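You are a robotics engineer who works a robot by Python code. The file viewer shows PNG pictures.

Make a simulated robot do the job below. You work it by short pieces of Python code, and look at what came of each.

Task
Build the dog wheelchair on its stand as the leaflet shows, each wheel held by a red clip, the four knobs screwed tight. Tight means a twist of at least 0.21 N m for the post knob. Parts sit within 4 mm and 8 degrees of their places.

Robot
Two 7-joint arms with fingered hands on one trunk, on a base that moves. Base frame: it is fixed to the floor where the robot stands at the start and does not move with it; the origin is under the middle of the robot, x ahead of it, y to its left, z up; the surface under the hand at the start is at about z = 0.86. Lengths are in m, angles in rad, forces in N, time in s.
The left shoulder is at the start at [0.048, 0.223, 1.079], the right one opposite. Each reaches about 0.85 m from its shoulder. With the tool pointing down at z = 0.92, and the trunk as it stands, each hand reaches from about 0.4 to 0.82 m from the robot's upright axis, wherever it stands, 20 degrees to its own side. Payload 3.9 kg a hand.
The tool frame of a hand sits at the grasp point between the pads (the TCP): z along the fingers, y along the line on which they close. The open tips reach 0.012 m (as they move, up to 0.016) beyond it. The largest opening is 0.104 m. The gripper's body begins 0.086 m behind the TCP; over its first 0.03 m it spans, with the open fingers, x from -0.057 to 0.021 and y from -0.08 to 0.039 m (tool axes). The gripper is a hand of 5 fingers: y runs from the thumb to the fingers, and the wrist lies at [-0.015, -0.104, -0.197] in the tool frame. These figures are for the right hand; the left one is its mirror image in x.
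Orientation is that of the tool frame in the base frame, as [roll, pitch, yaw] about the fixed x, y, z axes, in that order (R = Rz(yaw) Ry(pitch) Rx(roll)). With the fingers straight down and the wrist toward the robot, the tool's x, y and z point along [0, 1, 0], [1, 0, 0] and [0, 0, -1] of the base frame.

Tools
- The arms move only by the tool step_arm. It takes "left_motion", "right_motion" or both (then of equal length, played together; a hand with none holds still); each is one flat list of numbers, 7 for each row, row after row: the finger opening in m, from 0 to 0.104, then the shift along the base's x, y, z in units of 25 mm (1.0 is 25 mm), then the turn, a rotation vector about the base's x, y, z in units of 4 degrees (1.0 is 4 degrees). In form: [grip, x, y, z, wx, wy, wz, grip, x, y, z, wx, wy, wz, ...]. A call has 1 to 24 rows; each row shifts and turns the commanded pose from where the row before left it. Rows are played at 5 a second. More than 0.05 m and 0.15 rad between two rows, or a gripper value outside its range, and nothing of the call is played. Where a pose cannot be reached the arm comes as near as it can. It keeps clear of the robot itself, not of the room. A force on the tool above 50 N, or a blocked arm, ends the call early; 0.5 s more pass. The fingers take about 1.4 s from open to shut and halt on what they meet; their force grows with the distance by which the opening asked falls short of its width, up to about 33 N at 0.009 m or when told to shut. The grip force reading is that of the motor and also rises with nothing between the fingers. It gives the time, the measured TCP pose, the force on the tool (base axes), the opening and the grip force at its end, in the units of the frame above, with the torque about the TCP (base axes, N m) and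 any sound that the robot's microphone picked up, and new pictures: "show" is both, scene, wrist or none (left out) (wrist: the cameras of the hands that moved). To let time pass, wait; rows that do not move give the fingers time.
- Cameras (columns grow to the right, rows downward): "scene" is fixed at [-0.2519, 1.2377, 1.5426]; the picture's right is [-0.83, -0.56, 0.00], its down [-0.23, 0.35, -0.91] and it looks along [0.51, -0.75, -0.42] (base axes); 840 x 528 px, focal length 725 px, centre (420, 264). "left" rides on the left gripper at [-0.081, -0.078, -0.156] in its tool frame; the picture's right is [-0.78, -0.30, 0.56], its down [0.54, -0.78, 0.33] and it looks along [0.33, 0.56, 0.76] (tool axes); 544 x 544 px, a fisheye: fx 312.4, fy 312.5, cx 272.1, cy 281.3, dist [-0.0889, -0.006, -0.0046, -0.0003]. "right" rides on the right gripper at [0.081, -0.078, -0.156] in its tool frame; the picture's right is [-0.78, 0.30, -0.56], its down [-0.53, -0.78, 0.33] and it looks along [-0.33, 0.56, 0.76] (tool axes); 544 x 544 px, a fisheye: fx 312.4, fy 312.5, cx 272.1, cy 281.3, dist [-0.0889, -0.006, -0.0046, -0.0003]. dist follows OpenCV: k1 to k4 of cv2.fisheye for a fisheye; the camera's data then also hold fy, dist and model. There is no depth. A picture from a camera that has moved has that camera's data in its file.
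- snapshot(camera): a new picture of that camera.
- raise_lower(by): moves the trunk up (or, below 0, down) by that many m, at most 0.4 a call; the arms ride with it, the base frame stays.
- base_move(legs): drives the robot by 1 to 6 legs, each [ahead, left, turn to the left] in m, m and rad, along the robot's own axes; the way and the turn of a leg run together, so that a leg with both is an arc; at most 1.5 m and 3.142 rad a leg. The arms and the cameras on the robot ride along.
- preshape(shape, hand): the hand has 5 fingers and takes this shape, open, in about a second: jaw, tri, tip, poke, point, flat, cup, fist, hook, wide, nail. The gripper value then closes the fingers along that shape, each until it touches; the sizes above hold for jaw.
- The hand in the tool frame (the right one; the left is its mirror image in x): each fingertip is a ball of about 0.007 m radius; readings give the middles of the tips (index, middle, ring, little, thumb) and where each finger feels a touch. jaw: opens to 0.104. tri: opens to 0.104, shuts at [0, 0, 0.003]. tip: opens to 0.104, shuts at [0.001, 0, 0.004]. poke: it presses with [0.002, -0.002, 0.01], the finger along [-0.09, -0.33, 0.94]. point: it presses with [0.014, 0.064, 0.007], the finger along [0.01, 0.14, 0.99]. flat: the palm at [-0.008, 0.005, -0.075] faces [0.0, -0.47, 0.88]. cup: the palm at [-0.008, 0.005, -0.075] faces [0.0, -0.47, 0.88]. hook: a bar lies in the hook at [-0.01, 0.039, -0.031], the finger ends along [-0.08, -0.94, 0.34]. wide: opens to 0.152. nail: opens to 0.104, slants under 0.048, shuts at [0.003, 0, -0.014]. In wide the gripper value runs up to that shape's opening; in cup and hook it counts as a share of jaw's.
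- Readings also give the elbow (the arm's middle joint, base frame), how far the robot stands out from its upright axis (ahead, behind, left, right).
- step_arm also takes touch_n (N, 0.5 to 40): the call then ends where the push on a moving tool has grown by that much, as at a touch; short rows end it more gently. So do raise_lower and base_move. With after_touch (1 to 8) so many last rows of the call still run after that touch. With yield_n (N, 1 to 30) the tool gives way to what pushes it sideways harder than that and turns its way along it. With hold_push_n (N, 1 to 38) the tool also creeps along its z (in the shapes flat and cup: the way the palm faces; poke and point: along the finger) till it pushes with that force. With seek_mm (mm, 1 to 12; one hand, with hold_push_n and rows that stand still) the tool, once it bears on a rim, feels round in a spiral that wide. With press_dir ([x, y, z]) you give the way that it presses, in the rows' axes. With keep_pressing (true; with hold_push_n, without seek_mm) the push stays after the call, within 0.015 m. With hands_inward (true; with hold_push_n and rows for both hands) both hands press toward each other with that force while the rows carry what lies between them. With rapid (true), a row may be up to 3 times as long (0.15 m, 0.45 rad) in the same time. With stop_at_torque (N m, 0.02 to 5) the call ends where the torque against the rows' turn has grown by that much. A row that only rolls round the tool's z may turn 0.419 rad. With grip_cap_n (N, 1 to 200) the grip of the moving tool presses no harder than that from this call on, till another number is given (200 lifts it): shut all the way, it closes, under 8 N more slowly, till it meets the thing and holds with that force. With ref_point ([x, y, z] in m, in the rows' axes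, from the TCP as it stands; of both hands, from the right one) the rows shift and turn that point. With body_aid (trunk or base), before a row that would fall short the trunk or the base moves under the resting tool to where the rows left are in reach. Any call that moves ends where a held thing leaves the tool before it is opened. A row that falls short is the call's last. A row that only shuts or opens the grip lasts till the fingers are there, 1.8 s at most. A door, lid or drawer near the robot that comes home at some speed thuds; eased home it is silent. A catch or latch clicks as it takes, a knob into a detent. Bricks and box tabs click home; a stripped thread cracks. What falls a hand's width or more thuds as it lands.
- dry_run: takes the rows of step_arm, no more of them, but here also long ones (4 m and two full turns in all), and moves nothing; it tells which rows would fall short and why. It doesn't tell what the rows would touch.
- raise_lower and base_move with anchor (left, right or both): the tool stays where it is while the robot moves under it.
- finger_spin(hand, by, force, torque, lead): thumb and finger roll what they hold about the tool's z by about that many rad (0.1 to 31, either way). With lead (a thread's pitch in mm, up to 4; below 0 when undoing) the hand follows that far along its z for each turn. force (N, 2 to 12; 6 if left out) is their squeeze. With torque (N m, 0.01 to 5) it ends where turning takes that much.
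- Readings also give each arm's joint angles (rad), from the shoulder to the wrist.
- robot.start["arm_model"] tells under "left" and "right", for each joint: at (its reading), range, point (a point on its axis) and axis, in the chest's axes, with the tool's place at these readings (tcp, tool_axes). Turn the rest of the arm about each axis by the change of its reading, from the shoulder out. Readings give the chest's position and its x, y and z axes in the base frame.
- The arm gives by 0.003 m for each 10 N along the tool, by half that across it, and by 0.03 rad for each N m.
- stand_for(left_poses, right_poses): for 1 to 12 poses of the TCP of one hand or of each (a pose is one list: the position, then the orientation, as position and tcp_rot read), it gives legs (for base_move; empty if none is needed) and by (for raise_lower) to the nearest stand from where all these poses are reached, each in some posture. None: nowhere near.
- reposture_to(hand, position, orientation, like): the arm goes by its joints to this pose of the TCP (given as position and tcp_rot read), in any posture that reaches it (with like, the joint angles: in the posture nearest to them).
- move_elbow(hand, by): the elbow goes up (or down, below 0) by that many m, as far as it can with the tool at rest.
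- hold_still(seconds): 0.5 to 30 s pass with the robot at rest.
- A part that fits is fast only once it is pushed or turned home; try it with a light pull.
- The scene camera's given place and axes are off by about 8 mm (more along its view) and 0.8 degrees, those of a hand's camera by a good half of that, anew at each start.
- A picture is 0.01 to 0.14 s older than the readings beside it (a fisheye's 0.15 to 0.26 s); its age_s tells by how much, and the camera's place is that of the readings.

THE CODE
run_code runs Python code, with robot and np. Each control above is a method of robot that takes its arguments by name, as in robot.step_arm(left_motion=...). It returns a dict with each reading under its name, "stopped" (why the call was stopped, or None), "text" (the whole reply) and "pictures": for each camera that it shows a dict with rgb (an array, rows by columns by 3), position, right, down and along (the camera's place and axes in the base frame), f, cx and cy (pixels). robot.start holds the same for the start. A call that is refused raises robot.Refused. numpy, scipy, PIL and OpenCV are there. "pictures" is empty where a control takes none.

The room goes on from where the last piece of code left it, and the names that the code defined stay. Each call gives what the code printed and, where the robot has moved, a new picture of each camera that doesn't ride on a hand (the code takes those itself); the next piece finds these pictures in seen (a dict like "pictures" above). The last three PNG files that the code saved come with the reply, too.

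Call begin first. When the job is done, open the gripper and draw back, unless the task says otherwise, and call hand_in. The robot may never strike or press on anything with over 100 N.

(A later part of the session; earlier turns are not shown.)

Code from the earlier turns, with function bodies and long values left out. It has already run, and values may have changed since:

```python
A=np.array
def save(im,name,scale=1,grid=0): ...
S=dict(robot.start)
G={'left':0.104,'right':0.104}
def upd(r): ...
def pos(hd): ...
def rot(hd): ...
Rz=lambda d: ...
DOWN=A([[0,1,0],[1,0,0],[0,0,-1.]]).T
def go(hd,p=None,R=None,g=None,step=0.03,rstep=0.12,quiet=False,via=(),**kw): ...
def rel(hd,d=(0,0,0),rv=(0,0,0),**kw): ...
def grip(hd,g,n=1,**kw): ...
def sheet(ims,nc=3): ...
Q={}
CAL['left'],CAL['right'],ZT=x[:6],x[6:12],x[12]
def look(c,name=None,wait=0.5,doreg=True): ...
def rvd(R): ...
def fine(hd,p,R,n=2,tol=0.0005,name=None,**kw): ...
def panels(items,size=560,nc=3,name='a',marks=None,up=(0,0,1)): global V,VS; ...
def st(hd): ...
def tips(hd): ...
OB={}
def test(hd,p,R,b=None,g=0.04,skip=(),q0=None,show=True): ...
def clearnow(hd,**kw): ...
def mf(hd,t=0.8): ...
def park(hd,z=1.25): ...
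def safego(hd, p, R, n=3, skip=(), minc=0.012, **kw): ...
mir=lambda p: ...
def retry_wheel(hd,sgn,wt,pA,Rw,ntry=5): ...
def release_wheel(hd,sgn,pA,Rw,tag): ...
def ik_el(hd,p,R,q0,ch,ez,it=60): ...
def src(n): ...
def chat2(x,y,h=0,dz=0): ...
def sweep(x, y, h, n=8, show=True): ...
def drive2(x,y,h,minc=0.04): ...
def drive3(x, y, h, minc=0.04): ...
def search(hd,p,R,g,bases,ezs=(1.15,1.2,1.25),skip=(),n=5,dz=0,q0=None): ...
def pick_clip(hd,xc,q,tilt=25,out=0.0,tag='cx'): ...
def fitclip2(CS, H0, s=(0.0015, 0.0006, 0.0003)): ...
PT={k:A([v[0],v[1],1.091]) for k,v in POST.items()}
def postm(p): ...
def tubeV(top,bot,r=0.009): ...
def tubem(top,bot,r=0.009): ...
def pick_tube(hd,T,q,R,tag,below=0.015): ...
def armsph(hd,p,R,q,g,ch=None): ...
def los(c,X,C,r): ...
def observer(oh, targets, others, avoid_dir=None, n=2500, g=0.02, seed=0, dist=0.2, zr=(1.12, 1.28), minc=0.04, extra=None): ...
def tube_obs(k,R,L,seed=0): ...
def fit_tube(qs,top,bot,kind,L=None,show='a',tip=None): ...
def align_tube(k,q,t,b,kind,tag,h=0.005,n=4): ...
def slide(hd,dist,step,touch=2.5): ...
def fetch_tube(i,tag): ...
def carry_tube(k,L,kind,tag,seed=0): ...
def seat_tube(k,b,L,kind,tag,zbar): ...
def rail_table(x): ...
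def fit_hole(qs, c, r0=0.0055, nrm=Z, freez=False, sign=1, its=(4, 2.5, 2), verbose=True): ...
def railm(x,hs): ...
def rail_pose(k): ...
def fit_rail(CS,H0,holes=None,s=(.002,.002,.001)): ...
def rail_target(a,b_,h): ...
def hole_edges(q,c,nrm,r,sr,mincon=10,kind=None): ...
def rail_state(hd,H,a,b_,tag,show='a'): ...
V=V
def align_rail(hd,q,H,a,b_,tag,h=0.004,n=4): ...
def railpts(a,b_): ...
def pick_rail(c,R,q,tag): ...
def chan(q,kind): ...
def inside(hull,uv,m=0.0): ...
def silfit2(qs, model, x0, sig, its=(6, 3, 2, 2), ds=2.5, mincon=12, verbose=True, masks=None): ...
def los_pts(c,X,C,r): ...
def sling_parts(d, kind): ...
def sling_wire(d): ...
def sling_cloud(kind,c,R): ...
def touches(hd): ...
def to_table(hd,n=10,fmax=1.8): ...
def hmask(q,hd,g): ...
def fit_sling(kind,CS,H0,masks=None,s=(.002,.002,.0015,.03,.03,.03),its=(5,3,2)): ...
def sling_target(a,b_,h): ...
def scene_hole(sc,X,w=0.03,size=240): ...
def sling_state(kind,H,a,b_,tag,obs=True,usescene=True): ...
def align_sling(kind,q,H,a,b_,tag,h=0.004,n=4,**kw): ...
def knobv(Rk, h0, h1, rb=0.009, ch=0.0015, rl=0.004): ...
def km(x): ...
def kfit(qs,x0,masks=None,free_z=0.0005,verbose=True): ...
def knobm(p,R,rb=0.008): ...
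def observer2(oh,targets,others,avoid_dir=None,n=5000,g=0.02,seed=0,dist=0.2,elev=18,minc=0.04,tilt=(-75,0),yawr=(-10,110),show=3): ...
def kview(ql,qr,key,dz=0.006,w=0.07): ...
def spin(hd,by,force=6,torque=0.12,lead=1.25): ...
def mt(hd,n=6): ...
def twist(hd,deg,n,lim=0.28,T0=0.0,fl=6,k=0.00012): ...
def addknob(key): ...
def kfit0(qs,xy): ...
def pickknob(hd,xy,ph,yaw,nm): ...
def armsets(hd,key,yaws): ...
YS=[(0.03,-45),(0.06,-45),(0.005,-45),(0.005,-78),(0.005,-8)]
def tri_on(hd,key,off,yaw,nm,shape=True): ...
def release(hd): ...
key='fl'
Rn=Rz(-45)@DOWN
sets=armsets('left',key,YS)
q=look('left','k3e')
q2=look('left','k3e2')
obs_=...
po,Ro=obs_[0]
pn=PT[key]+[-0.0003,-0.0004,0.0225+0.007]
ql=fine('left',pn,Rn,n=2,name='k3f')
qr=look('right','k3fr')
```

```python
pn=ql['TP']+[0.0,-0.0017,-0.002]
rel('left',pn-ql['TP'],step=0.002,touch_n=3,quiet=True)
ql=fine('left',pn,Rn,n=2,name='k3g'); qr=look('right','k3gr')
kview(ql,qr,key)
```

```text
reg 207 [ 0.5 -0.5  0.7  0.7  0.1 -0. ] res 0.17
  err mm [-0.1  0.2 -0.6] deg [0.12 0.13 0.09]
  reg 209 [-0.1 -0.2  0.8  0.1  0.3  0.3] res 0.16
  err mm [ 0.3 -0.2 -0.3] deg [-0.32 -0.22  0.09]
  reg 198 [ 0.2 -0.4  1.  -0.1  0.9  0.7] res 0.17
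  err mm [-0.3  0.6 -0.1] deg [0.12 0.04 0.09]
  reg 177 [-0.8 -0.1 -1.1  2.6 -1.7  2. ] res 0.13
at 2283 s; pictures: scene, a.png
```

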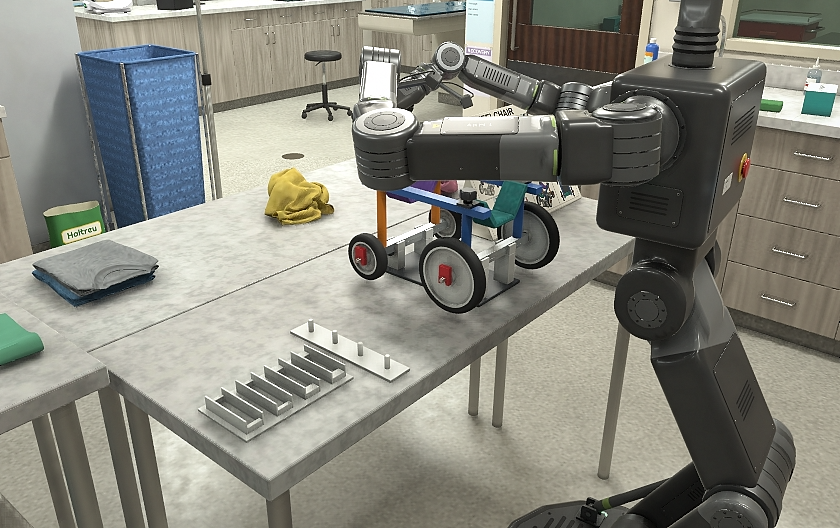

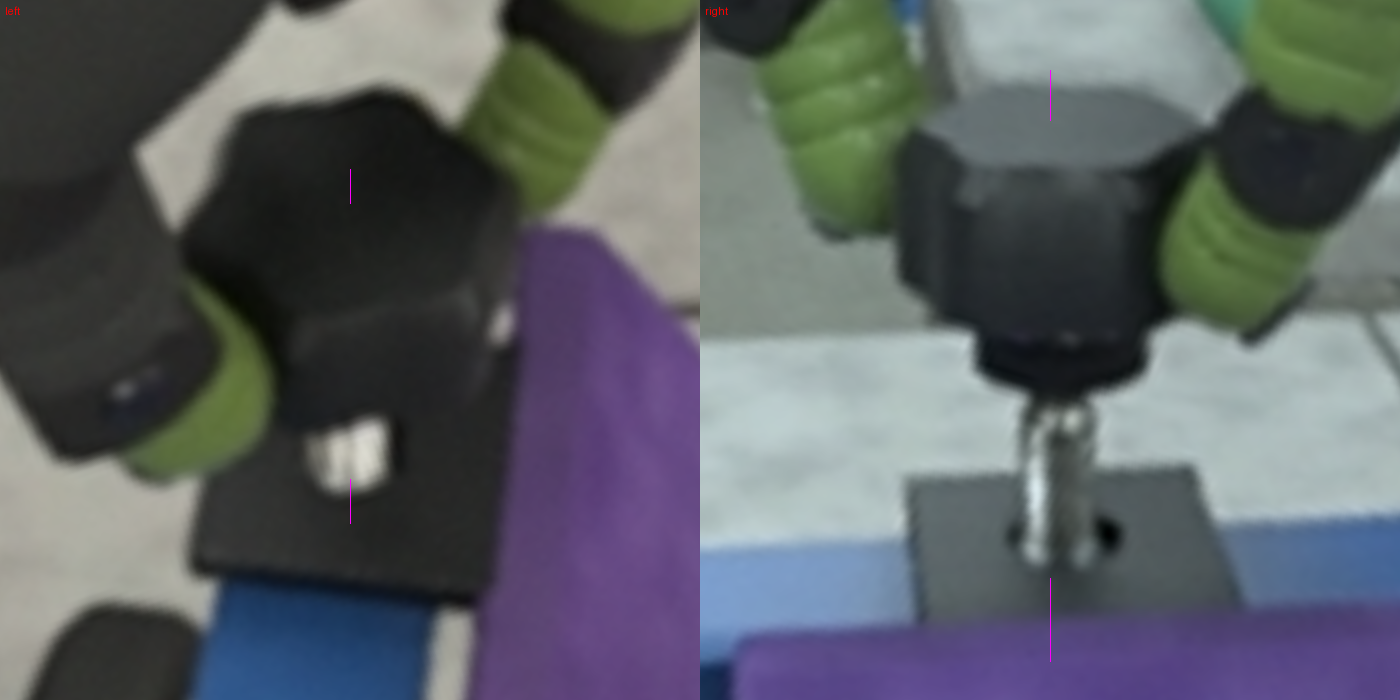

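```python
f0=mf('left',1.0)
r=rel('left',[-0.0002,0.0003,-0.018],step=0.001,touch_n=2.0)
print('f',mf('left',1.0)-f0)
ql=look('left','k3h'); qr=look('right','k3hr'); print(ql['TP']-PT[key])
kview(ql,qr,key)
```

```text
> stopped in row 18 (left hand): the force on the tool changed by as much as was asked; the commanded pose now lies on the row's line, as far along as the tool got
left p [0.6053 0.1159 1.1037] rv [ -0.    0.  -45.1] F [-0.8, 0.1, 1.4] T [0.02, 0.03, 0.01] gap 0.0274 gf 5.0 stop stopped in row 18 (left hand): the force on the tool changed by as much as was asked; the commanded pose now lies on the row's line, as far along as the tool got
f [-1.2033  1.2872  1.19  ]
  reg 191 [-1.  -0.   0.7  0.3  0.3 -0.2] res 0.15
  reg 176 [-0.8 -0.2 -1.1  2.7 -2.   2. ] res 0.12
[ 0.0005 -0.002   0.012 ]
at 2291 s; pictures: scene, a.png
```

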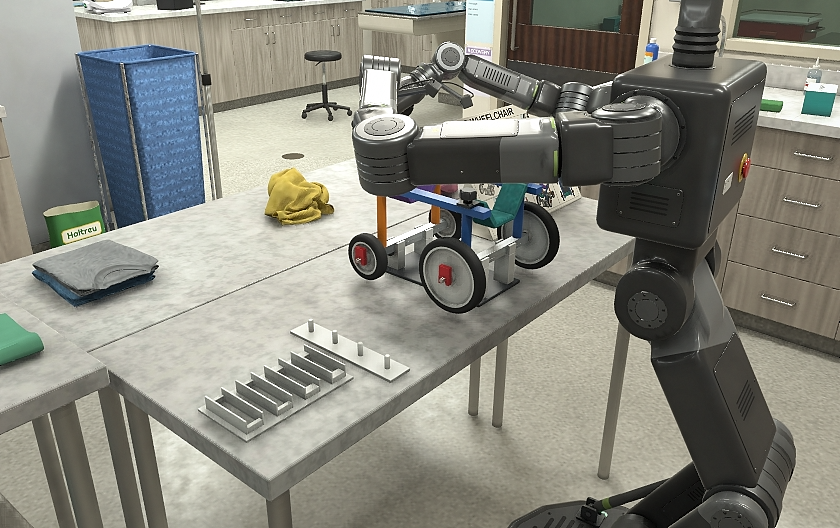

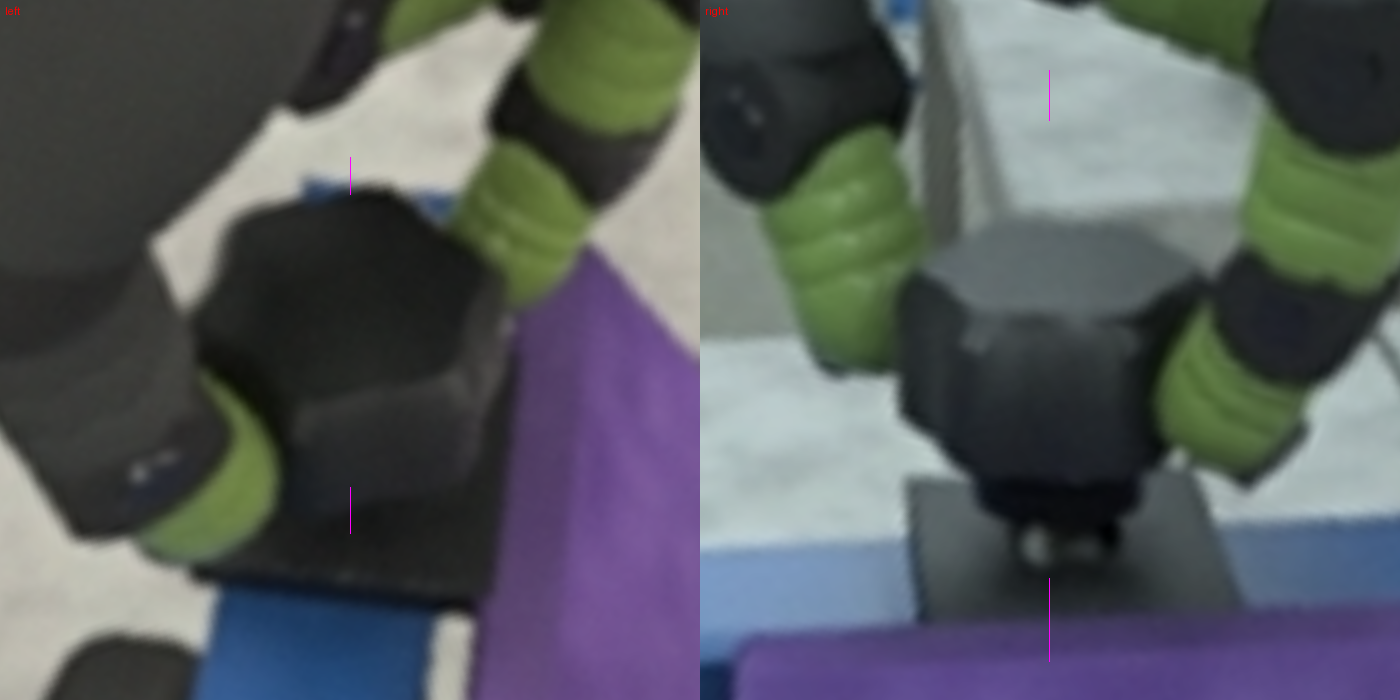

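```python
r=rel('left',[-0.0004,0.0007,-0.0005],step=0.001,touch_n=2.5,quiet=True)
print('f',mf('left',1.0)-f0)
qr0=look('right','k3ir')
r=spin('left',3.14,force=6,torque=0.12,lead=1.4)
ql=look('left','k3j'); qr=look('right','k3jr'); print(ql['TP']-PT[key])
kview(qr0,qr,key)
```

```text
f [-0.8596  0.1557  1.22  ]
  reg 177 [-0.8 -0.1 -1.   2.7 -1.9  1.9] res 0.12
fingers rolled: 3.107
strokes: 6 | stopped: None
left p [0.603  0.1169 1.1036] rv [  0.1  -0.  -45.1] F [-0.7, 0.2, 0.4] T [0.0, 0.0, 0.01] gap 0.0357 gf 0.0 stop None
  reg 180 [ 0.2  0.5  0.4  0.7  0.5 -0.1] res 0.15
  reg 177 [-0.7 -0.2 -1.1  2.6 -1.9  1.7] res 0.12
[-0.0001 -0.0015  0.0116]
at 2306 s; pictures: scene, a.png
```

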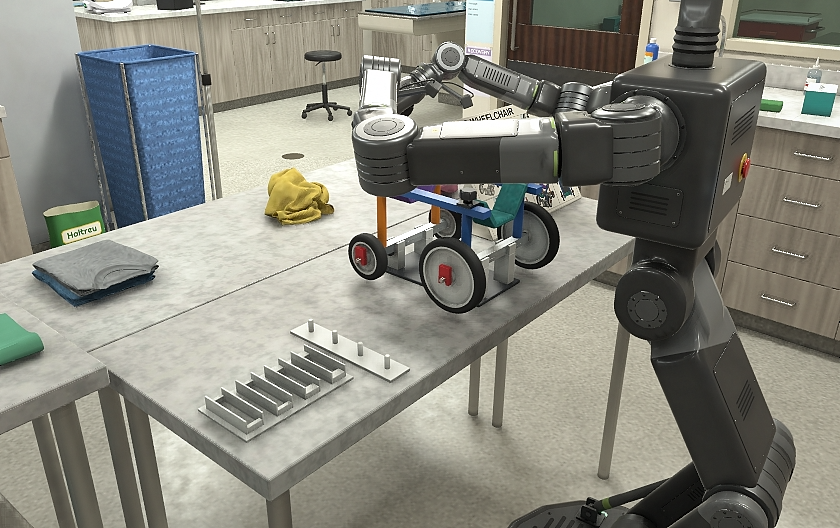

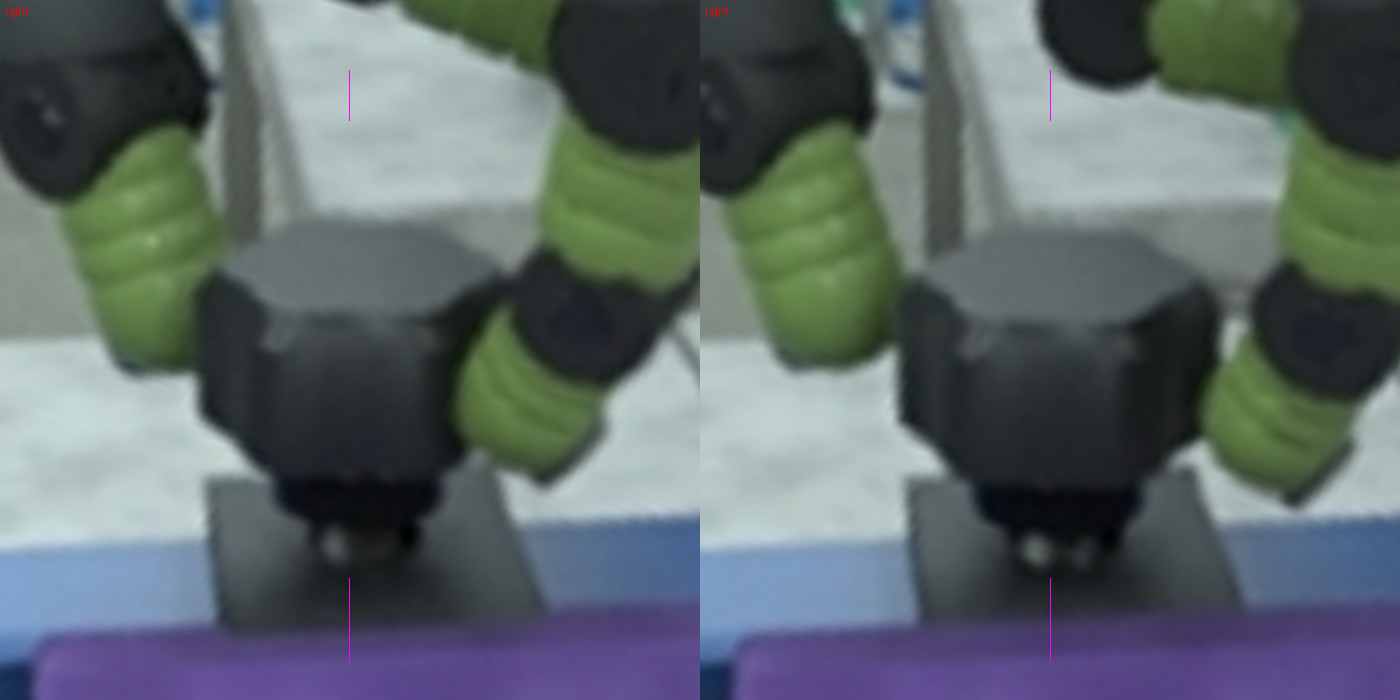

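```python
r=spin('left',14,force=6,torque=0.12,lead=1.4)
ql=look('left','k3k'); qr=look('right','k3kr'); print(ql['TP']-PT[key])
if not r['stopped']:
    r=spin('left',10,force=8,torque=0.12,lead=1.0)
    ql=look('left','k3l'); qr=look('right','k3lr'); print(ql['TP']-PT[key])
kview(ql,qr,key)
```

```text
fingers rolled: 13.963
strokes: 21 | stopped: None
left p [0.6036 0.117  1.1022] rv [  0.   -0.1 -45.1] F [0.2, 0.1, -0.3] T [0.02, -0.02, -0.04] gap 0.0354 gf 0.1 stop None
  reg 152 [-0.2 -0.2 -0.1 -0.2  0.1  0.3] res 0.17
  reg 177 [-0.8 -0.2 -1.1  2.6 -1.7  1.8] res 0.12
[-0.     -0.0017  0.0083]
fingers rolled: 3.159
strokes: 5
stopped: the twist at the wrist rose to the torque asked for | stopped: the twist at the wrist rose to the torque asked for
left p [0.6024 0.1157 1.0995] rv [ -0.1  -0.2 -44.9] F [0.6, -0.1, -0.2] T [0.02, 0.0, 0.03] gap 0.0307 gf 0.1 stop the twist at the wrist rose to the torque asked for
  reg 183 [1.2 1.  0.2 0.5 0.4 1.3] res 0.14
  reg 179 [-1.1 -0.5 -1.9  2.6 -1.9  1.7] res 0.12
[ 0.0002 -0.0021  0.0073]
at 2366 s; pictures: scene, a.png
```

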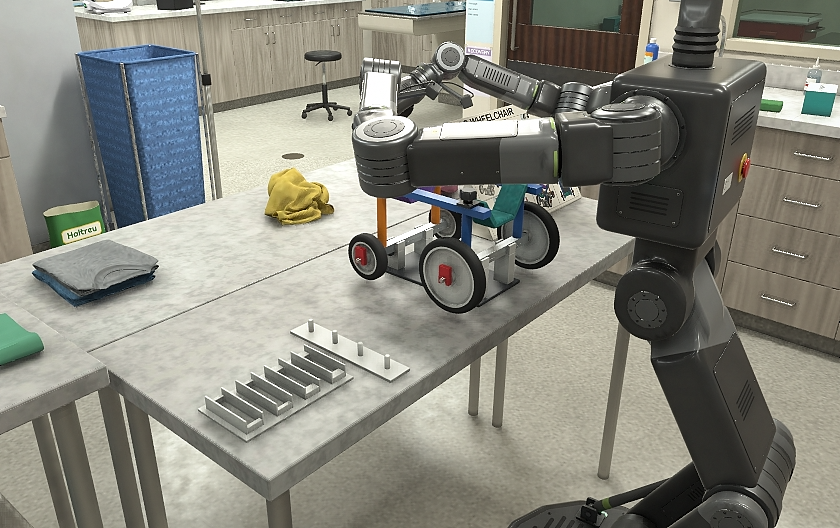

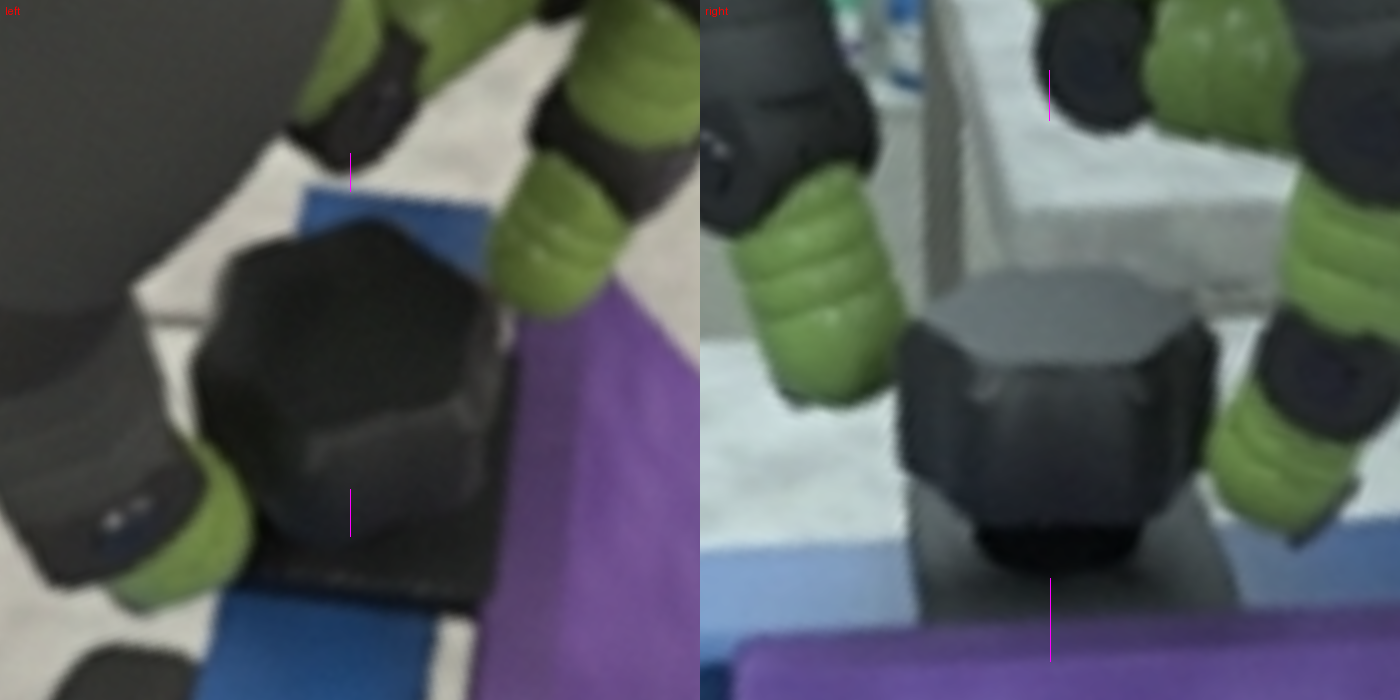

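```python
tri_on('left',key,[0.0003,0.0,0],-8,'k3n')
twist('left',3,11,lim=0.27)
ql=look('left','k3o'); qr=look('right','k3or'); kview(ql,qr,key); clearnow('left')
```

```text
left p [0.6026 0.1154 1.0992] rv [ -0.2  -0.1 -45.1] F [-0.1, -1.3, 0.6] T [-0.02, -0.03, 0.0] gap 0.0436 gf 0.1 stop None
left p [0.6046 0.1167 1.1363] rv [ -0.2  -0.1 -45.1] F [0.3, 0.0, -0.8] T [0.03, -0.02, -0.01] gap 0.046 gf 0.0 stop None
left p [0.6024 0.1178 1.1291] rv [ 0.2  0.  -8.1] F [0.5, -0.7, 0.1] T [0.0, 0.01, 0.02] gap 0.0459 gf 0.1 stop None
   elbow [0.3608, 0.4106, 1.2734] [ 1.54  0.46 -1.37  1.63  1.01 -1.41  1.01] [(0.035, 'postfl', 'finger'), (0.042, 'purple', 'finger'), (0.046, 'railL', 'finger'), (0.062, 'tfl', 'finger')]
  reg 231 [ 0.   0.7  0.7  1.  -0.8  0.5] res 0.09
  err mm [-0.6 -0.8 -0.1] deg [-0.23  0.    0.14]
  reg 224 [ 0.5 -0.   0.4 -0.2 -0.5  1.3] res 0.10
  err mm [ 0.   0.6 -0.1] deg [ 0.47 -0.15  0.13]
  reg 258 [ 0.8  0.7  0.   0.4  0.6 -0.2] res 0.10
  err mm [ 0.3 -0.4 -0.6] deg [-0.12  0.11 -0.13]
left p [0.6033 0.1178 1.1006] rv [ 0.2 -0.2 -7.9] F [-0.1, 0.0, -0.4] T [-0.01, -0.03, 0.02] gap 0.0246 gf 14.5 stop None
   tips [[-0.0086, 0.0186, 0.0038], [0.0101, 0.0194, 0.0036], [-0.0008, -0.0198, 0.0032]] touch [[-0.0075, 0.0147, 0.0037], [0.0089, 0.0153, 0.0042], [0.0005, -0.0154, 0.0028]]
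T [-0.007 -0.043  0.013] F [ 0.12 -0.34 -0.02]
   clear [(0.006, 'postfl', 'finger'), (0.011, 'purple', 'finger'), (0.018, 'railL', 'finger'), (0.031, 'tfl', 'finger')]
yaw -10.5 Tz 0.087 F [-0.2 -0.3 -0.1] gap 0.0235 gf 19.8 tips x [-7.8  9.4 -0.8]  
yaw -13.6 Tz 0.153 F [-1.5 -1.4  0.3] gap 0.0232 gf 20.2 tips x [-8.8  9.4 -0.8]  
yaw -16.6 Tz 0.103 F [-1.   0.3  0.2] gap 0.0233 gf 19.8 tips x [-8.8  9.7  1.4]  
yaw -19.4 Tz 0.140 F [-1.3  0.9 -1.8] gap 0.0233 gf 20.0 tips x [-7.8  7.8 -0.4]  
yaw -22.6 Tz 0.170 F [ 1.3  3.  -1.5] gap 0.0232 gf 20.0 tips x [-9.5  7.8 -0.4]  
yaw -25.5 Tz 0.180 F [-0.2  3.1  0.1] gap 0.0232 gf 19.6 tips x [-9.5  7.8 -0.8]  
yaw -28.6 Tz 0.153 F [ 0.2  2.6 -0. ] gap 0.0231 gf 19.8 tips x [-9.5  7.8 -0.8]  
yaw -31.6 Tz 0.170 F [2.4 0.9 0.1] gap 0.0232 gf 19.8 tips x [-9.2  7.8 -0.8]  
yaw -34.8 Tz 0.167 F [ 2.   0.1 -0.2] gap 0.0232 gf 20.4 tips x [-9.2  7.8 -0.8]  
yaw -37.2 Tz 0.197 F [ 2.7  0.7 -0.1] gap 0.0228 gf 20.2 tips x [-8.8  8.  -1.3]  
yaw -40.4 Tz 0.193 F [ 1.2 -0.4  0.1] gap 0.0227 gf 19.9 tips x [-8.8  7.5 -1.3]  
  reg 170 [ 0.6 -0.1 -0.7  0.5  1.6  0.1] res 0.18
  reg 176 [-0.8  0.2 -1.6  2.7 -1.7  2. ] res 0.11
   clear [(0.006, 'postfl', 'finger'), (0.012, 'purple', 'finger'), (0.017, 'railL', 'finger'), (0.032, 'tfl', 'finger')]
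at 2410 s; pictures: scene, a.png
```

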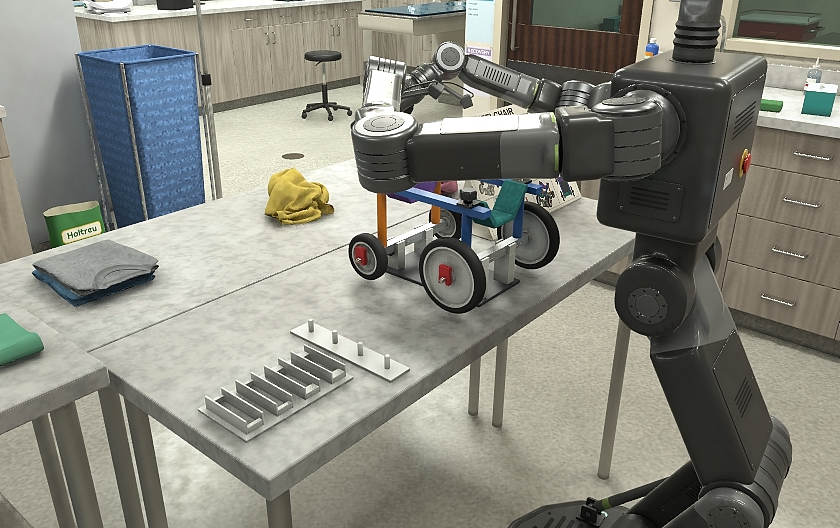

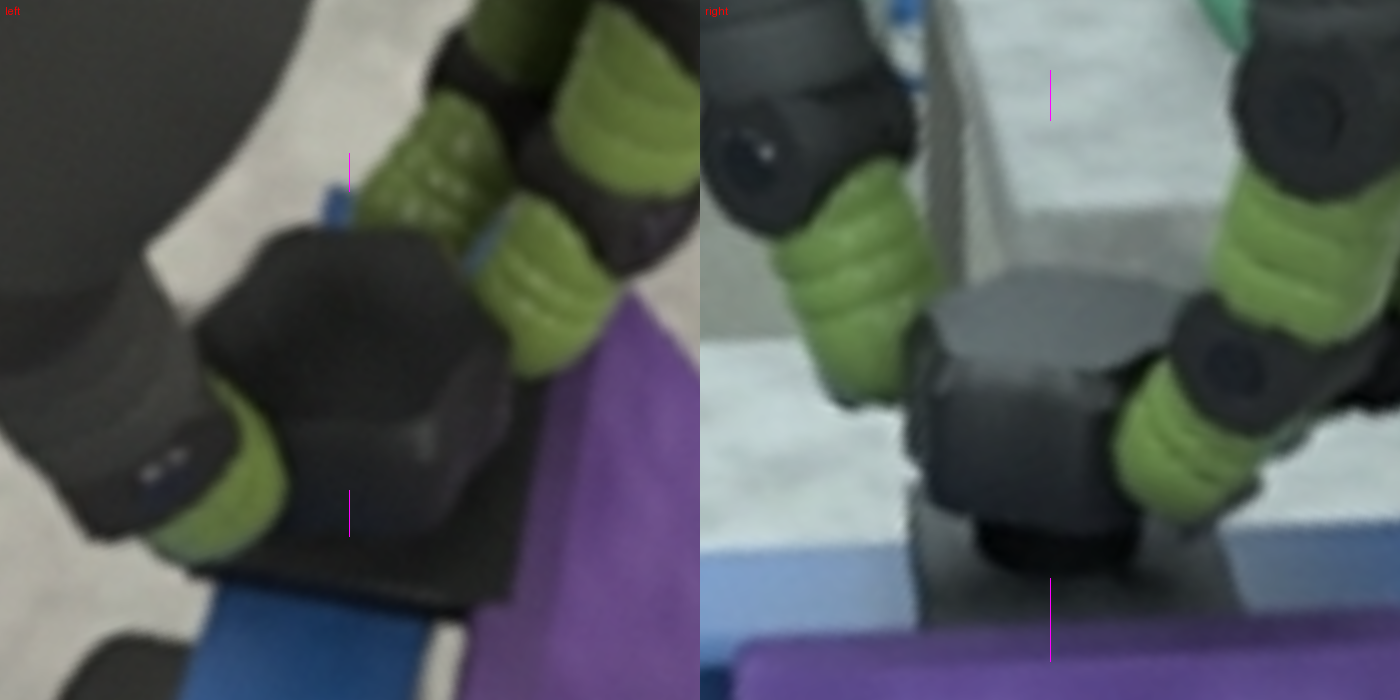

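```python
twist('left',3,12,lim=0.29)
T,F,sd=mt('left',8); print('held torque',T.round(3),sd,F.round(1))
ql=look('left','k3p'); qr=look('right','k3pr'); kview(ql,qr,key); clearnow('left')
```

```text
yaw -43.4 Tz 0.203 F [ 0.4 -0.8 -0. ] gap 0.0228 gf 19.5 tips x [-8.8  7.5  0.2]  
yaw -46.3 Tz 0.200 F [ 0.3 -0.7  2. ] gap 0.0228 gf 20.2 tips x [-9.5  8.7  1.3]  
yaw -49.6 Tz 0.207 F [ 0.5 -0.8  0.1] gap 0.022 gf 20.2 tips x [-9.5  8.7 -0.3]  
yaw -52.3 Tz 0.233 F [2.5 0.3 0.1] gap 0.0219 gf 19.2 tips x [-9.5  8.7 -1.4]  
yaw -55.3 Tz 0.243 F [1.6 1.5 0.5] gap 0.022 gf 20.2 tips x [-9.3  8.7 -1.4]  
yaw -58.3 Tz 0.230 F [ 0.9 -0.3  0.3] gap 0.0224 gf 20.6 tips x [-9.3  8.7 -1.4]  
yaw -61.3 Tz 0.267 F [2.3 0.1 0.5] gap 0.0225 gf 20.0 tips x [-9.3  8.7  0.2]  
yaw -64.3 Tz 0.263 F [2.4 0.9 1.8] gap 0.0223 gf 19.9 tips x [-9.3  7.4 -0.9]  
yaw -67.4 Tz 0.273 F [ 1.6 -0.   0.2] gap 0.0228 gf 20.0 tips x [-9.3  7.4 -0.9]  
yaw -70.3 Tz 0.270 F [1.9 1.8 1. ] gap 0.0229 gf 20.2 tips x [-9.3  7.4 -2.3]  
yaw -73.3 Tz 0.307 F [2.6 1.  0.9] gap 0.0234 gf 20.0 tips x [-8.9  7.4 -1.4]  
held torque [-0.041 -0.035  0.274] 0.025950674365033365 [-0.1  0.7  0.7]
  reg 251 [-0.5  0.5  0.   0.8 -0.1 -0.1] res 0.16
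  reg 180 [-1.6 -0.6 -2.   2.8 -1.6  2.1] res 0.12
   clear [(0.006, 'postfl', 'finger'), (0.01, 'purple', 'finger'), (0.016, 'railL', 'finger'), (0.031, 'tfl', 'finger')]
at 2438 s; pictures: scene, a.png
```

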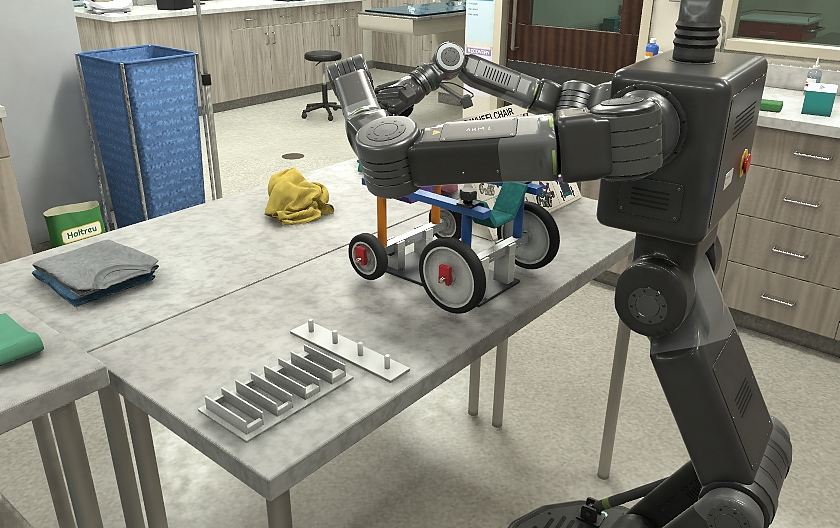

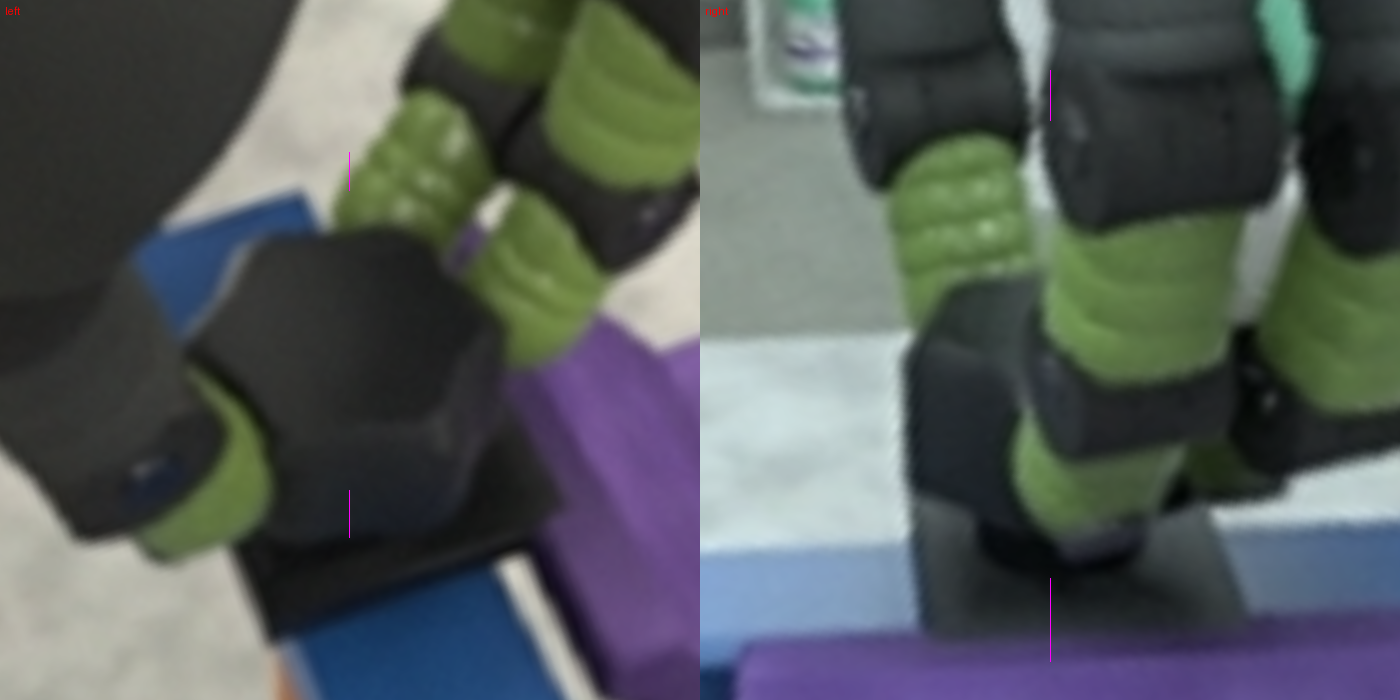

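```python
release('left'); addknob('fl')
ql=look('left','k3q'); qr=look('right','k3qr'); kview(ql,qr,key)
safego('right',pos('right')+[-0.05,-0.07,0.13],rot('right'),n=2)
park('right',1.28)
park('left',1.28)
grip('left',0.02,6)
r=robot.preshape(shape='tip',hand='right'); upd(r); G['right']=S['right_finger_gap']; grip('right',0.042,7)
p0=A([0.37,-0.175,ZT+0.0225])
for yw in(0,20,40,60):
    print('yaw',yw); search('right',p0,Rz(yw)@DOWN,0.042,[(-0.17,-0.03,0),(-0.12,0.0,0),(-0.15,0.05,0),(-0.15,-0.1,0)],ezs=(1.1,1.2),skip=('knob0',),n=2)
```

```text
left p [0.6064 0.1195 1.1017] rv [ -0.3  -0.3 -71.1] F [0.3, -0.8, 0.6] T [0.01, -0.02, 0.03] gap 0.048 gf 0.1 stop None
free torque [ 0.012  0.01  -0.01 ] [-0.1 -0.1  0.1]
left p [0.6048 0.1197 1.1409] rv [ -0.3  -0.3 -71.1] F [0.0, 0.1, -0.3] T [0.03, -0.04, 0.01] gap 0.048 gf 0.0 stop None
  reg 265 [ 0.5 -0.4  0.6 -0.  -1.9  0.3] res 0.18
  reg 173 [-1.2 -0.8 -1.9  2.7 -1.6  0.9] res 0.11
right p [ 0.6566 -0.0697  1.264 ] rv [-18.5 -35.6  85.8] F [0.1, -0.3, -0.1] T [0.04, -0.01, 0.0] gap 0.0208 gf 0.1 stop None
   elbow [0.3419, -0.3295, 1.2425] [ 1.4   0.58 -0.78  1.35  1.6  -1.26 -1.11] [(0.156, 'Kfr', 'finger'), (0.172, 'leaflet', 'finger'), (0.172, 'postfr', 'finger'), (0.176, 'purple', 'finger')]
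right parked [ 0.4689 -0.2238  1.2799] elbow [0.1782, -0.4706, 1.263] None
left parked [0.4676 0.3388 1.2801] elbow [0.1614, 0.5971, 1.29] None
left p [0.468  0.3391 1.2803] rv [ -2.6 -11.8 -24.5] F [-0.4, 0.5, 0.1] T [0.0, 0.05, 0.0] gap 0.0182 gf 0.0 stop None
right p [ 0.4685 -0.2252  1.2795] rv [  2.4 -12.   24.8] F [0.8, 0.4, 0.4] T [0.04, 0.01, 0.02] gap 0.0406 gf 0.1 stop None
yaw 0
hand [(0.009, 'table', 'finger'), (0.028, 'wnr', 'cam'), (0.03, 'railR', 'cam'), (0.042, 'cn', 'hand')]
   (0.2, 0.85, -0.17, -0.03, 0, [0.07, -0.42, 1.1], [0.9, 0.58, -1.21, 1.59, 0.48, -1.16, 1.04], [])
   (0.2, 0.72, -0.17, -0.03, 0, [0.11, -0.42, 1.2], [1.33, 0.6, -1.85, 1.59, 0.65, -0.95, 1.42], [])
yaw 20
hand [(0.009, 'table', 'finger'), (0.039, 'cn', 'hand'), (0.045, 'axles', 'hand'), (0.048, 'wnr', 'finger')]
   (0.2, 0.96, -0.17, -0.03, 0, [0.06, -0.43, 1.1], [0.87, 0.63, -1.14, 1.55, 0.69, -0.97, 0.57], [])
   (0.2, 0.74, -0.17, -0.03, 0, [0.1, -0.44, 1.2], [1.32, 0.66, -1.82, 1.55, 0.8, -0.7, 0.96], [])
yaw 40
hand [(0.009, 'table', 'finger'), (0.033, 'cn', 'finger'), (0.035, 'axles', 'finger'), (0.038, 'wnr', 'finger')]
   (0.2, 1.03, -0.17, -0.03, 0, [0.06, -0.43, 1.1], [0.86, 0.63, -1.07, 1.45, 1.02, -0.89, -0.01], [])
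   (0.2, 0.77, -0.17, -0.03, 0, [0.1, -0.44, 1.2], [1.32, 0.68, -1.8, 1.45, 1.25, -0.53, 0.24], [])
yaw 60
hand [(0.009, 'table', 'finger'), (0.023, 'cn', 'finger'), (0.024, 'axles', 'finger'), (0.031, 'wnr', 'finger')]
   (0.2, 0.98, -0.17, -0.03, 0, [0.07, -0.42, 1.1], [0.88, 0.58, -1.01, 1.3, 1.34, -0.98, -0.6], [])
   (0.2, 0.77, -0.17, -0.03, 0, [0.11, -0.43, 1.2], [1.32, 0.64, -1.79, 1.29, 1.86, -0.58, -0.61], [])
at 2464 s; pictures: scene, a.png
```

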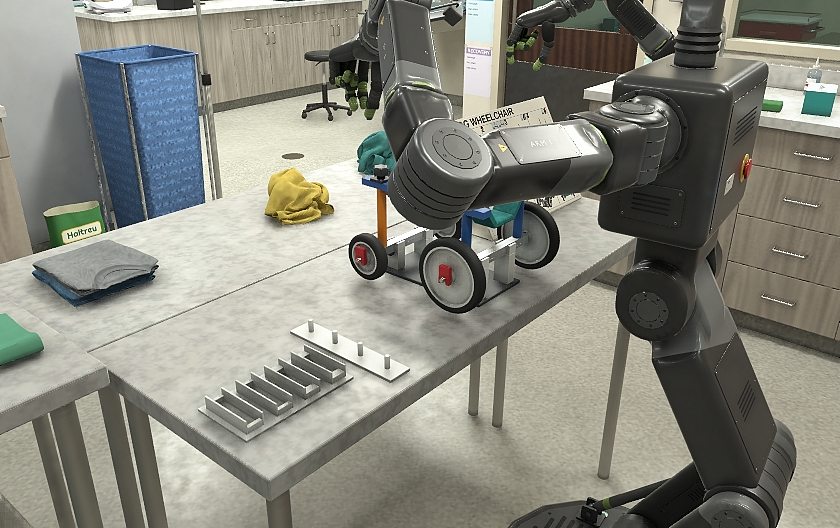

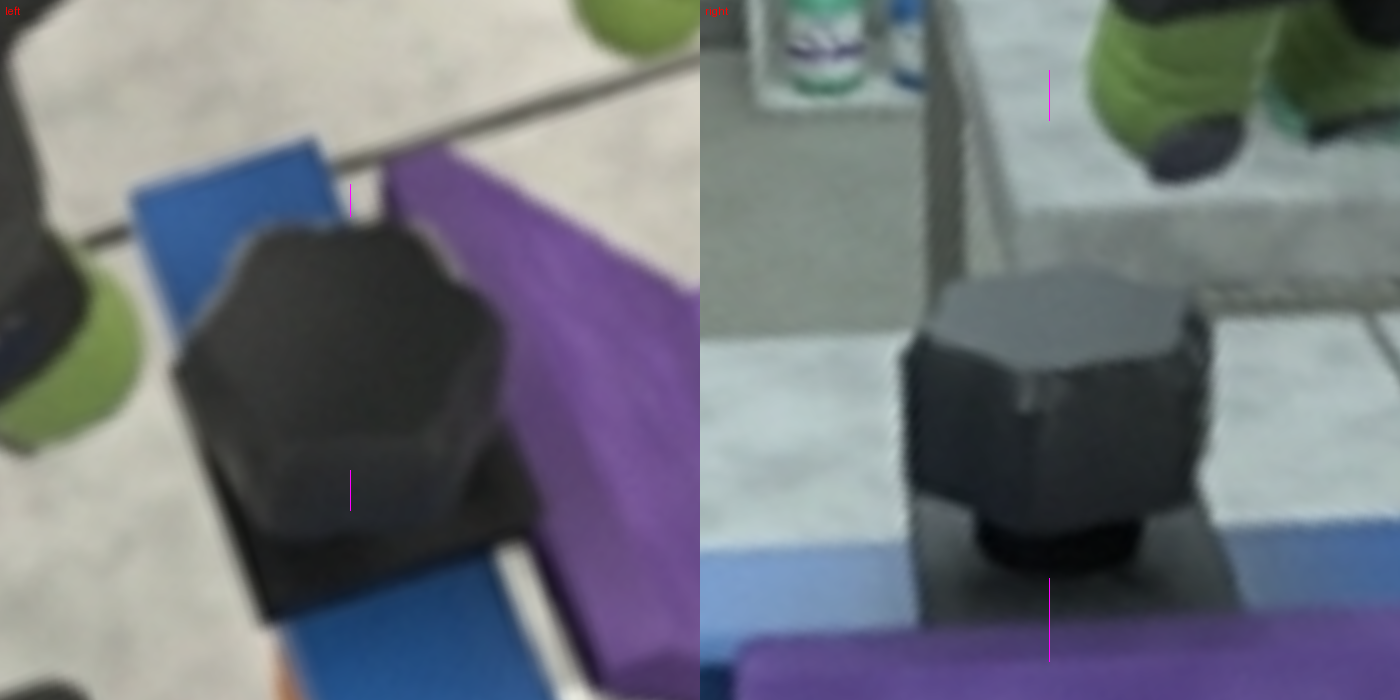

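```python
drive2(-0.16,-0.03,0)
Rk=Rz(25)@DOWN
safego('right',[0.36,-0.2,1.15],Rk,n=2)
safego('right',p0+[-0.005,-0.012,0.06],Rk,n=3,skip=('knob0',),minc=0.02)
q=look('right','k0a')
xm,res=kfit0([q],[0.37,-0.175])
panels([(q,[0.37,-0.175,0.872],0.06),(q,[0.37,-0.175,0.9],0.3)],size=600,nc=2,marks=knobm([res[0][0],res[0][1],ZT],Rz(res[0][2]))); save(sheet(V,2),'a')
```

```text
{'left': ((0.203, 'Knl', 'finger'), [-0.1, -0.01, 0.0]), 'right': ((0.215, 'leaflet', 'finger'), [0.05, 0.06, 0.0])}
base [-0.1521, -0.0278, 0.011] None
right p [ 0.3627 -0.2007  1.1517] rv [ 0.3 -0.2 25.1] F [-0.8, 0.0, 0.1] T [0.01, 0.01, 0.04] gap 0.0406 gf 0.0 stop None
   elbow [0.0963, -0.4633, 1.2098] [ 1.26  0.76 -0.9   1.8   1.15 -1.47  0.44] [(0.14, 'teal', 'finger'), (0.144, 'railR', 'finger'), (0.147, 'postnr', 'finger'), (0.151, 'wnr', 'finger')]
right p [ 0.3643 -0.1831  0.9393] rv [-0.4  0.  24.6] F [-0.5, 0.0, -0.3] T [0.01, -0.03, 0.0] gap 0.0406 gf 0.0 stop None
   elbow [0.0626, -0.4557, 1.1211] [ 0.89  0.73 -1.05  1.73  0.81 -1.08  0.47] [(0.054, 'cn', 'finger'), (0.057, 'axles', 'finger'), (0.058, 'wnr', 'finger'), (0.07, 'table', 'finger')]
  reg 29 [ 0.6 -0.2  0.3 -0.3 -0.4  0.2] res 0.14
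[[ 0.3694 -0.1723  2.9442 -0.    ]
 [ 0.3694 -0.1723  3.0663 -0.    ]
 [ 0.3694 -0.1723 62.9509 -0.    ]]
at 2473 s; pictures: scene, a.png
```

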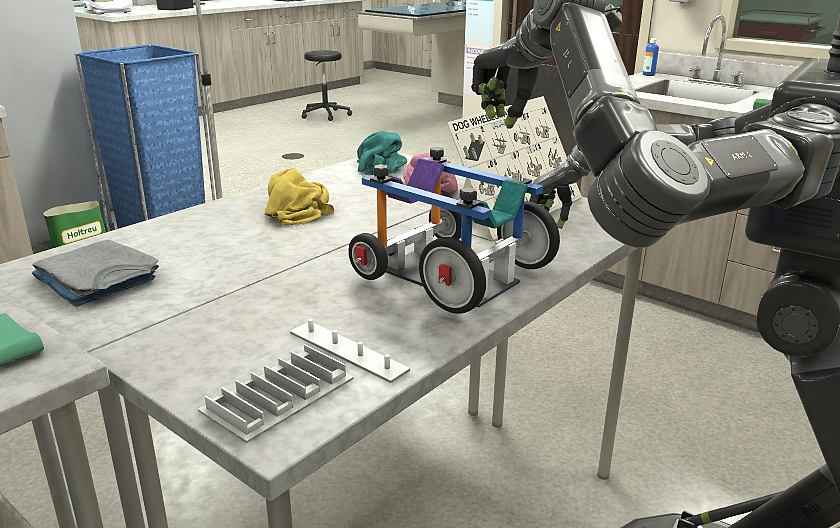

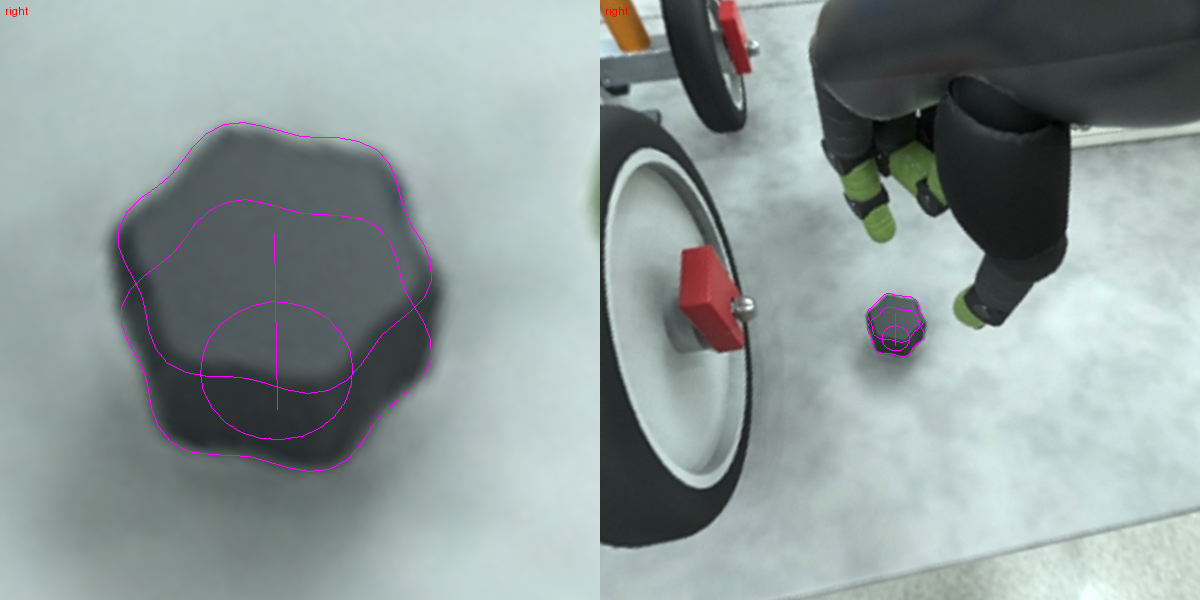

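```python
R=Rz(33)@DOWN; p=A([0.3694,-0.1723,ZT+0.0225])
safego('right',p+[0,0,0.035],R,n=1,skip=('knob0',),minc=0.02)
r=go('right',p,R,step=0.006,touch_n=4); assert not r['stopped']
q=look('right','k0b'); x=kfit([q],[0.3694,-0.1723,3],free_z=0.0001)
q=fine('right',A([x[0],x[1],ZT+0.0225]),R,n=3,name='k0b',tol=0.0006)
x=kfit([q],[0.3694,-0.1723,3],free_z=0.0001); print((q['TR'].T@(A([x[0],x[1],ZT])-q['TP'])*1000).round(1)); tips('right'); clearnow('right')
panels([(q,q['TP']-[0,0,0.007],0.08)],size=600,nc=1,marks=knobm([x[0],x[1],ZT],Rz(x[2]))); save(sheet(V,1),'a')
```

```text
right p [ 0.3708 -0.1744  0.9165] rv [ 0.1  0.2 33.1] F [0.4, 0.0, 0.2] T [-0.01, -0.02, 0.01] gap 0.0406 gf 0.0 stop None
   elbow [0.0666, -0.4481, 1.1168] [ 0.89  0.71 -1.08  1.63  0.92 -0.98  0.26] [(0.037, 'cn', 'finger'), (0.038, 'wnr', 'finger'), (0.041, 'axles', 'finger'), (0.044, 'table', 'finger')]
right p [ 0.3697 -0.1729  0.8801] rv [ 0.2 -0.4 33. ] F [0.4, -0.3, -0.6] T [0.02, -0.05, 0.02] gap 0.0406 gf 0.1 stop None
  reg: too few 1
fit [0.3699, -0.1723, 3.4035, -0.0001] n [99] med 0.34
  reg: too few 3
  err mm [0.1 0.2 0.1] deg [-0.33  0.18 -0.02]
  reg: too few 4
  err mm [ 0.2  0.5 -1.1] deg [0.19 0.32 0.  ]
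  reg: too few 3
  err mm [0.7 0.5 1.2] deg [ 0.13 -0.39 -0.08]
  reg: too few 4
  err mm [-0.2  0.1 -1.4] deg [-0.12 -0.02  0.02]
fit [0.3698, -0.1733, 3.2621, -0.0001] n [102] med 0.34
[-0.6 -0.8 23.9]
   tips [[0.0011, 0.0266, 0.004], [-0.0099, -0.0041, -0.0469], [0.0002, -0.0295, 0.0027]] touch [[0.0081, 0.0114, 0.0044], [-0.0096, 0.0118, 0.0043], [0.0, -0.0127, 0.0036]]
   clear [(0.002, 'knob0', 'finger'), (0.012, 'table', 'finger'), (0.034, 'cn', 'hand'), (0.037, 'axles', 'finger')]
at 2480 s; pictures: scene, a.png
```

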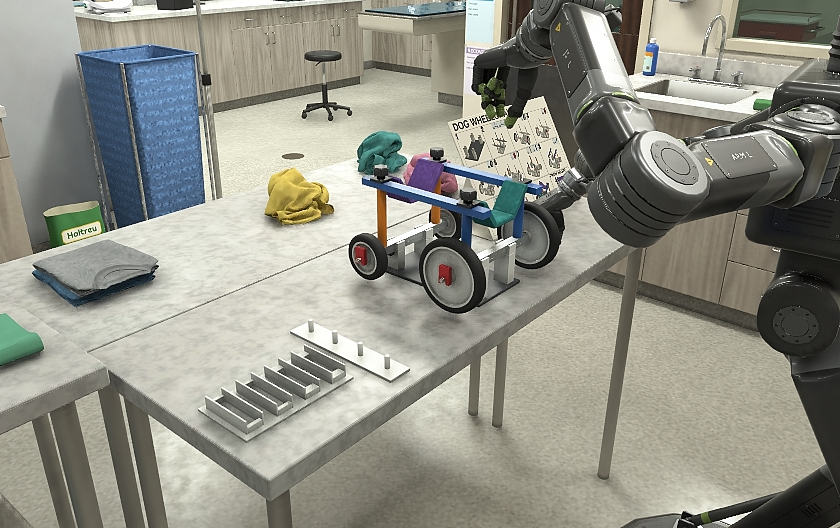

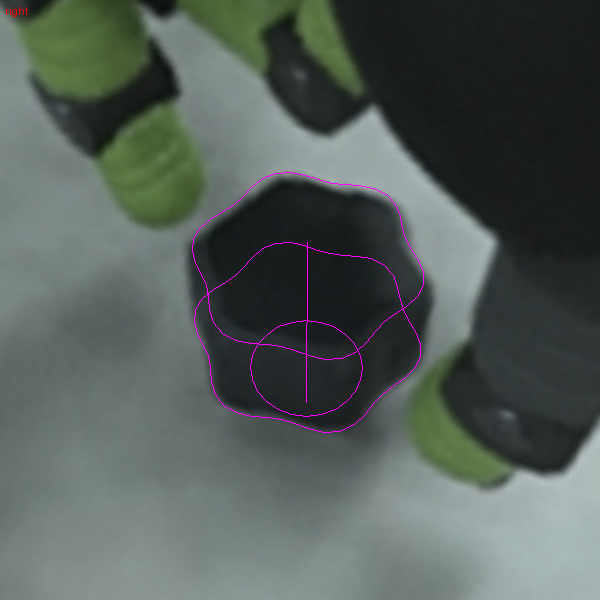

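```python
rel('right',[0.0003,-0.0008,-0.0008],quiet=True)
q0=look('right','k0c',doreg=False)
grip('right',0.0,8,grip_cap_n=9); tips('right')
rel('right',[0,-0.002,0.03],step=0.008)
q=look('right','k0d',doreg=False); tips('right')
panels([(q0,q0['TP']-[0,0,0.007],0.08),(q,q['TP']-[0,0,0.007],0.08)],size=550,nc=2); save(sheet(V,2),'a')
OB.pop('knob0',None);
```

```text
right p [ 0.3718 -0.1727  0.8814] rv [ 0.1 -0.1 33.1] F [0.3, 0.1, 0.0] T [0.0, 0.0, 0.01] gap 0.0276 gf 3.5 stop None
   tips [[-0.0001, 0.0203, 0.0041], [-0.0079, -0.0034, -0.0547], [-0.0001, -0.0217, 0.0032]] touch [[0.0015, 0.0156, 0.0042], [0.0023, -0.0161, 0.0027]]
right p [ 0.3709 -0.1727  0.911 ] rv [ 0.1 -0.1 33.1] F [-0.2, 0.3, -0.4] T [0.02, -0.01, 0.0] gap 0.0275 gf 4.0 stop None
   tips [[-0.0001, 0.0203, 0.0041], [-0.0079, -0.0034, -0.0547], [-0.0012, -0.022, 0.0029]] touch [[0.0012, 0.0163, 0.0038], [0.001, -0.0155, 0.0027]]
at 2485 s; pictures: scene, a.png
```

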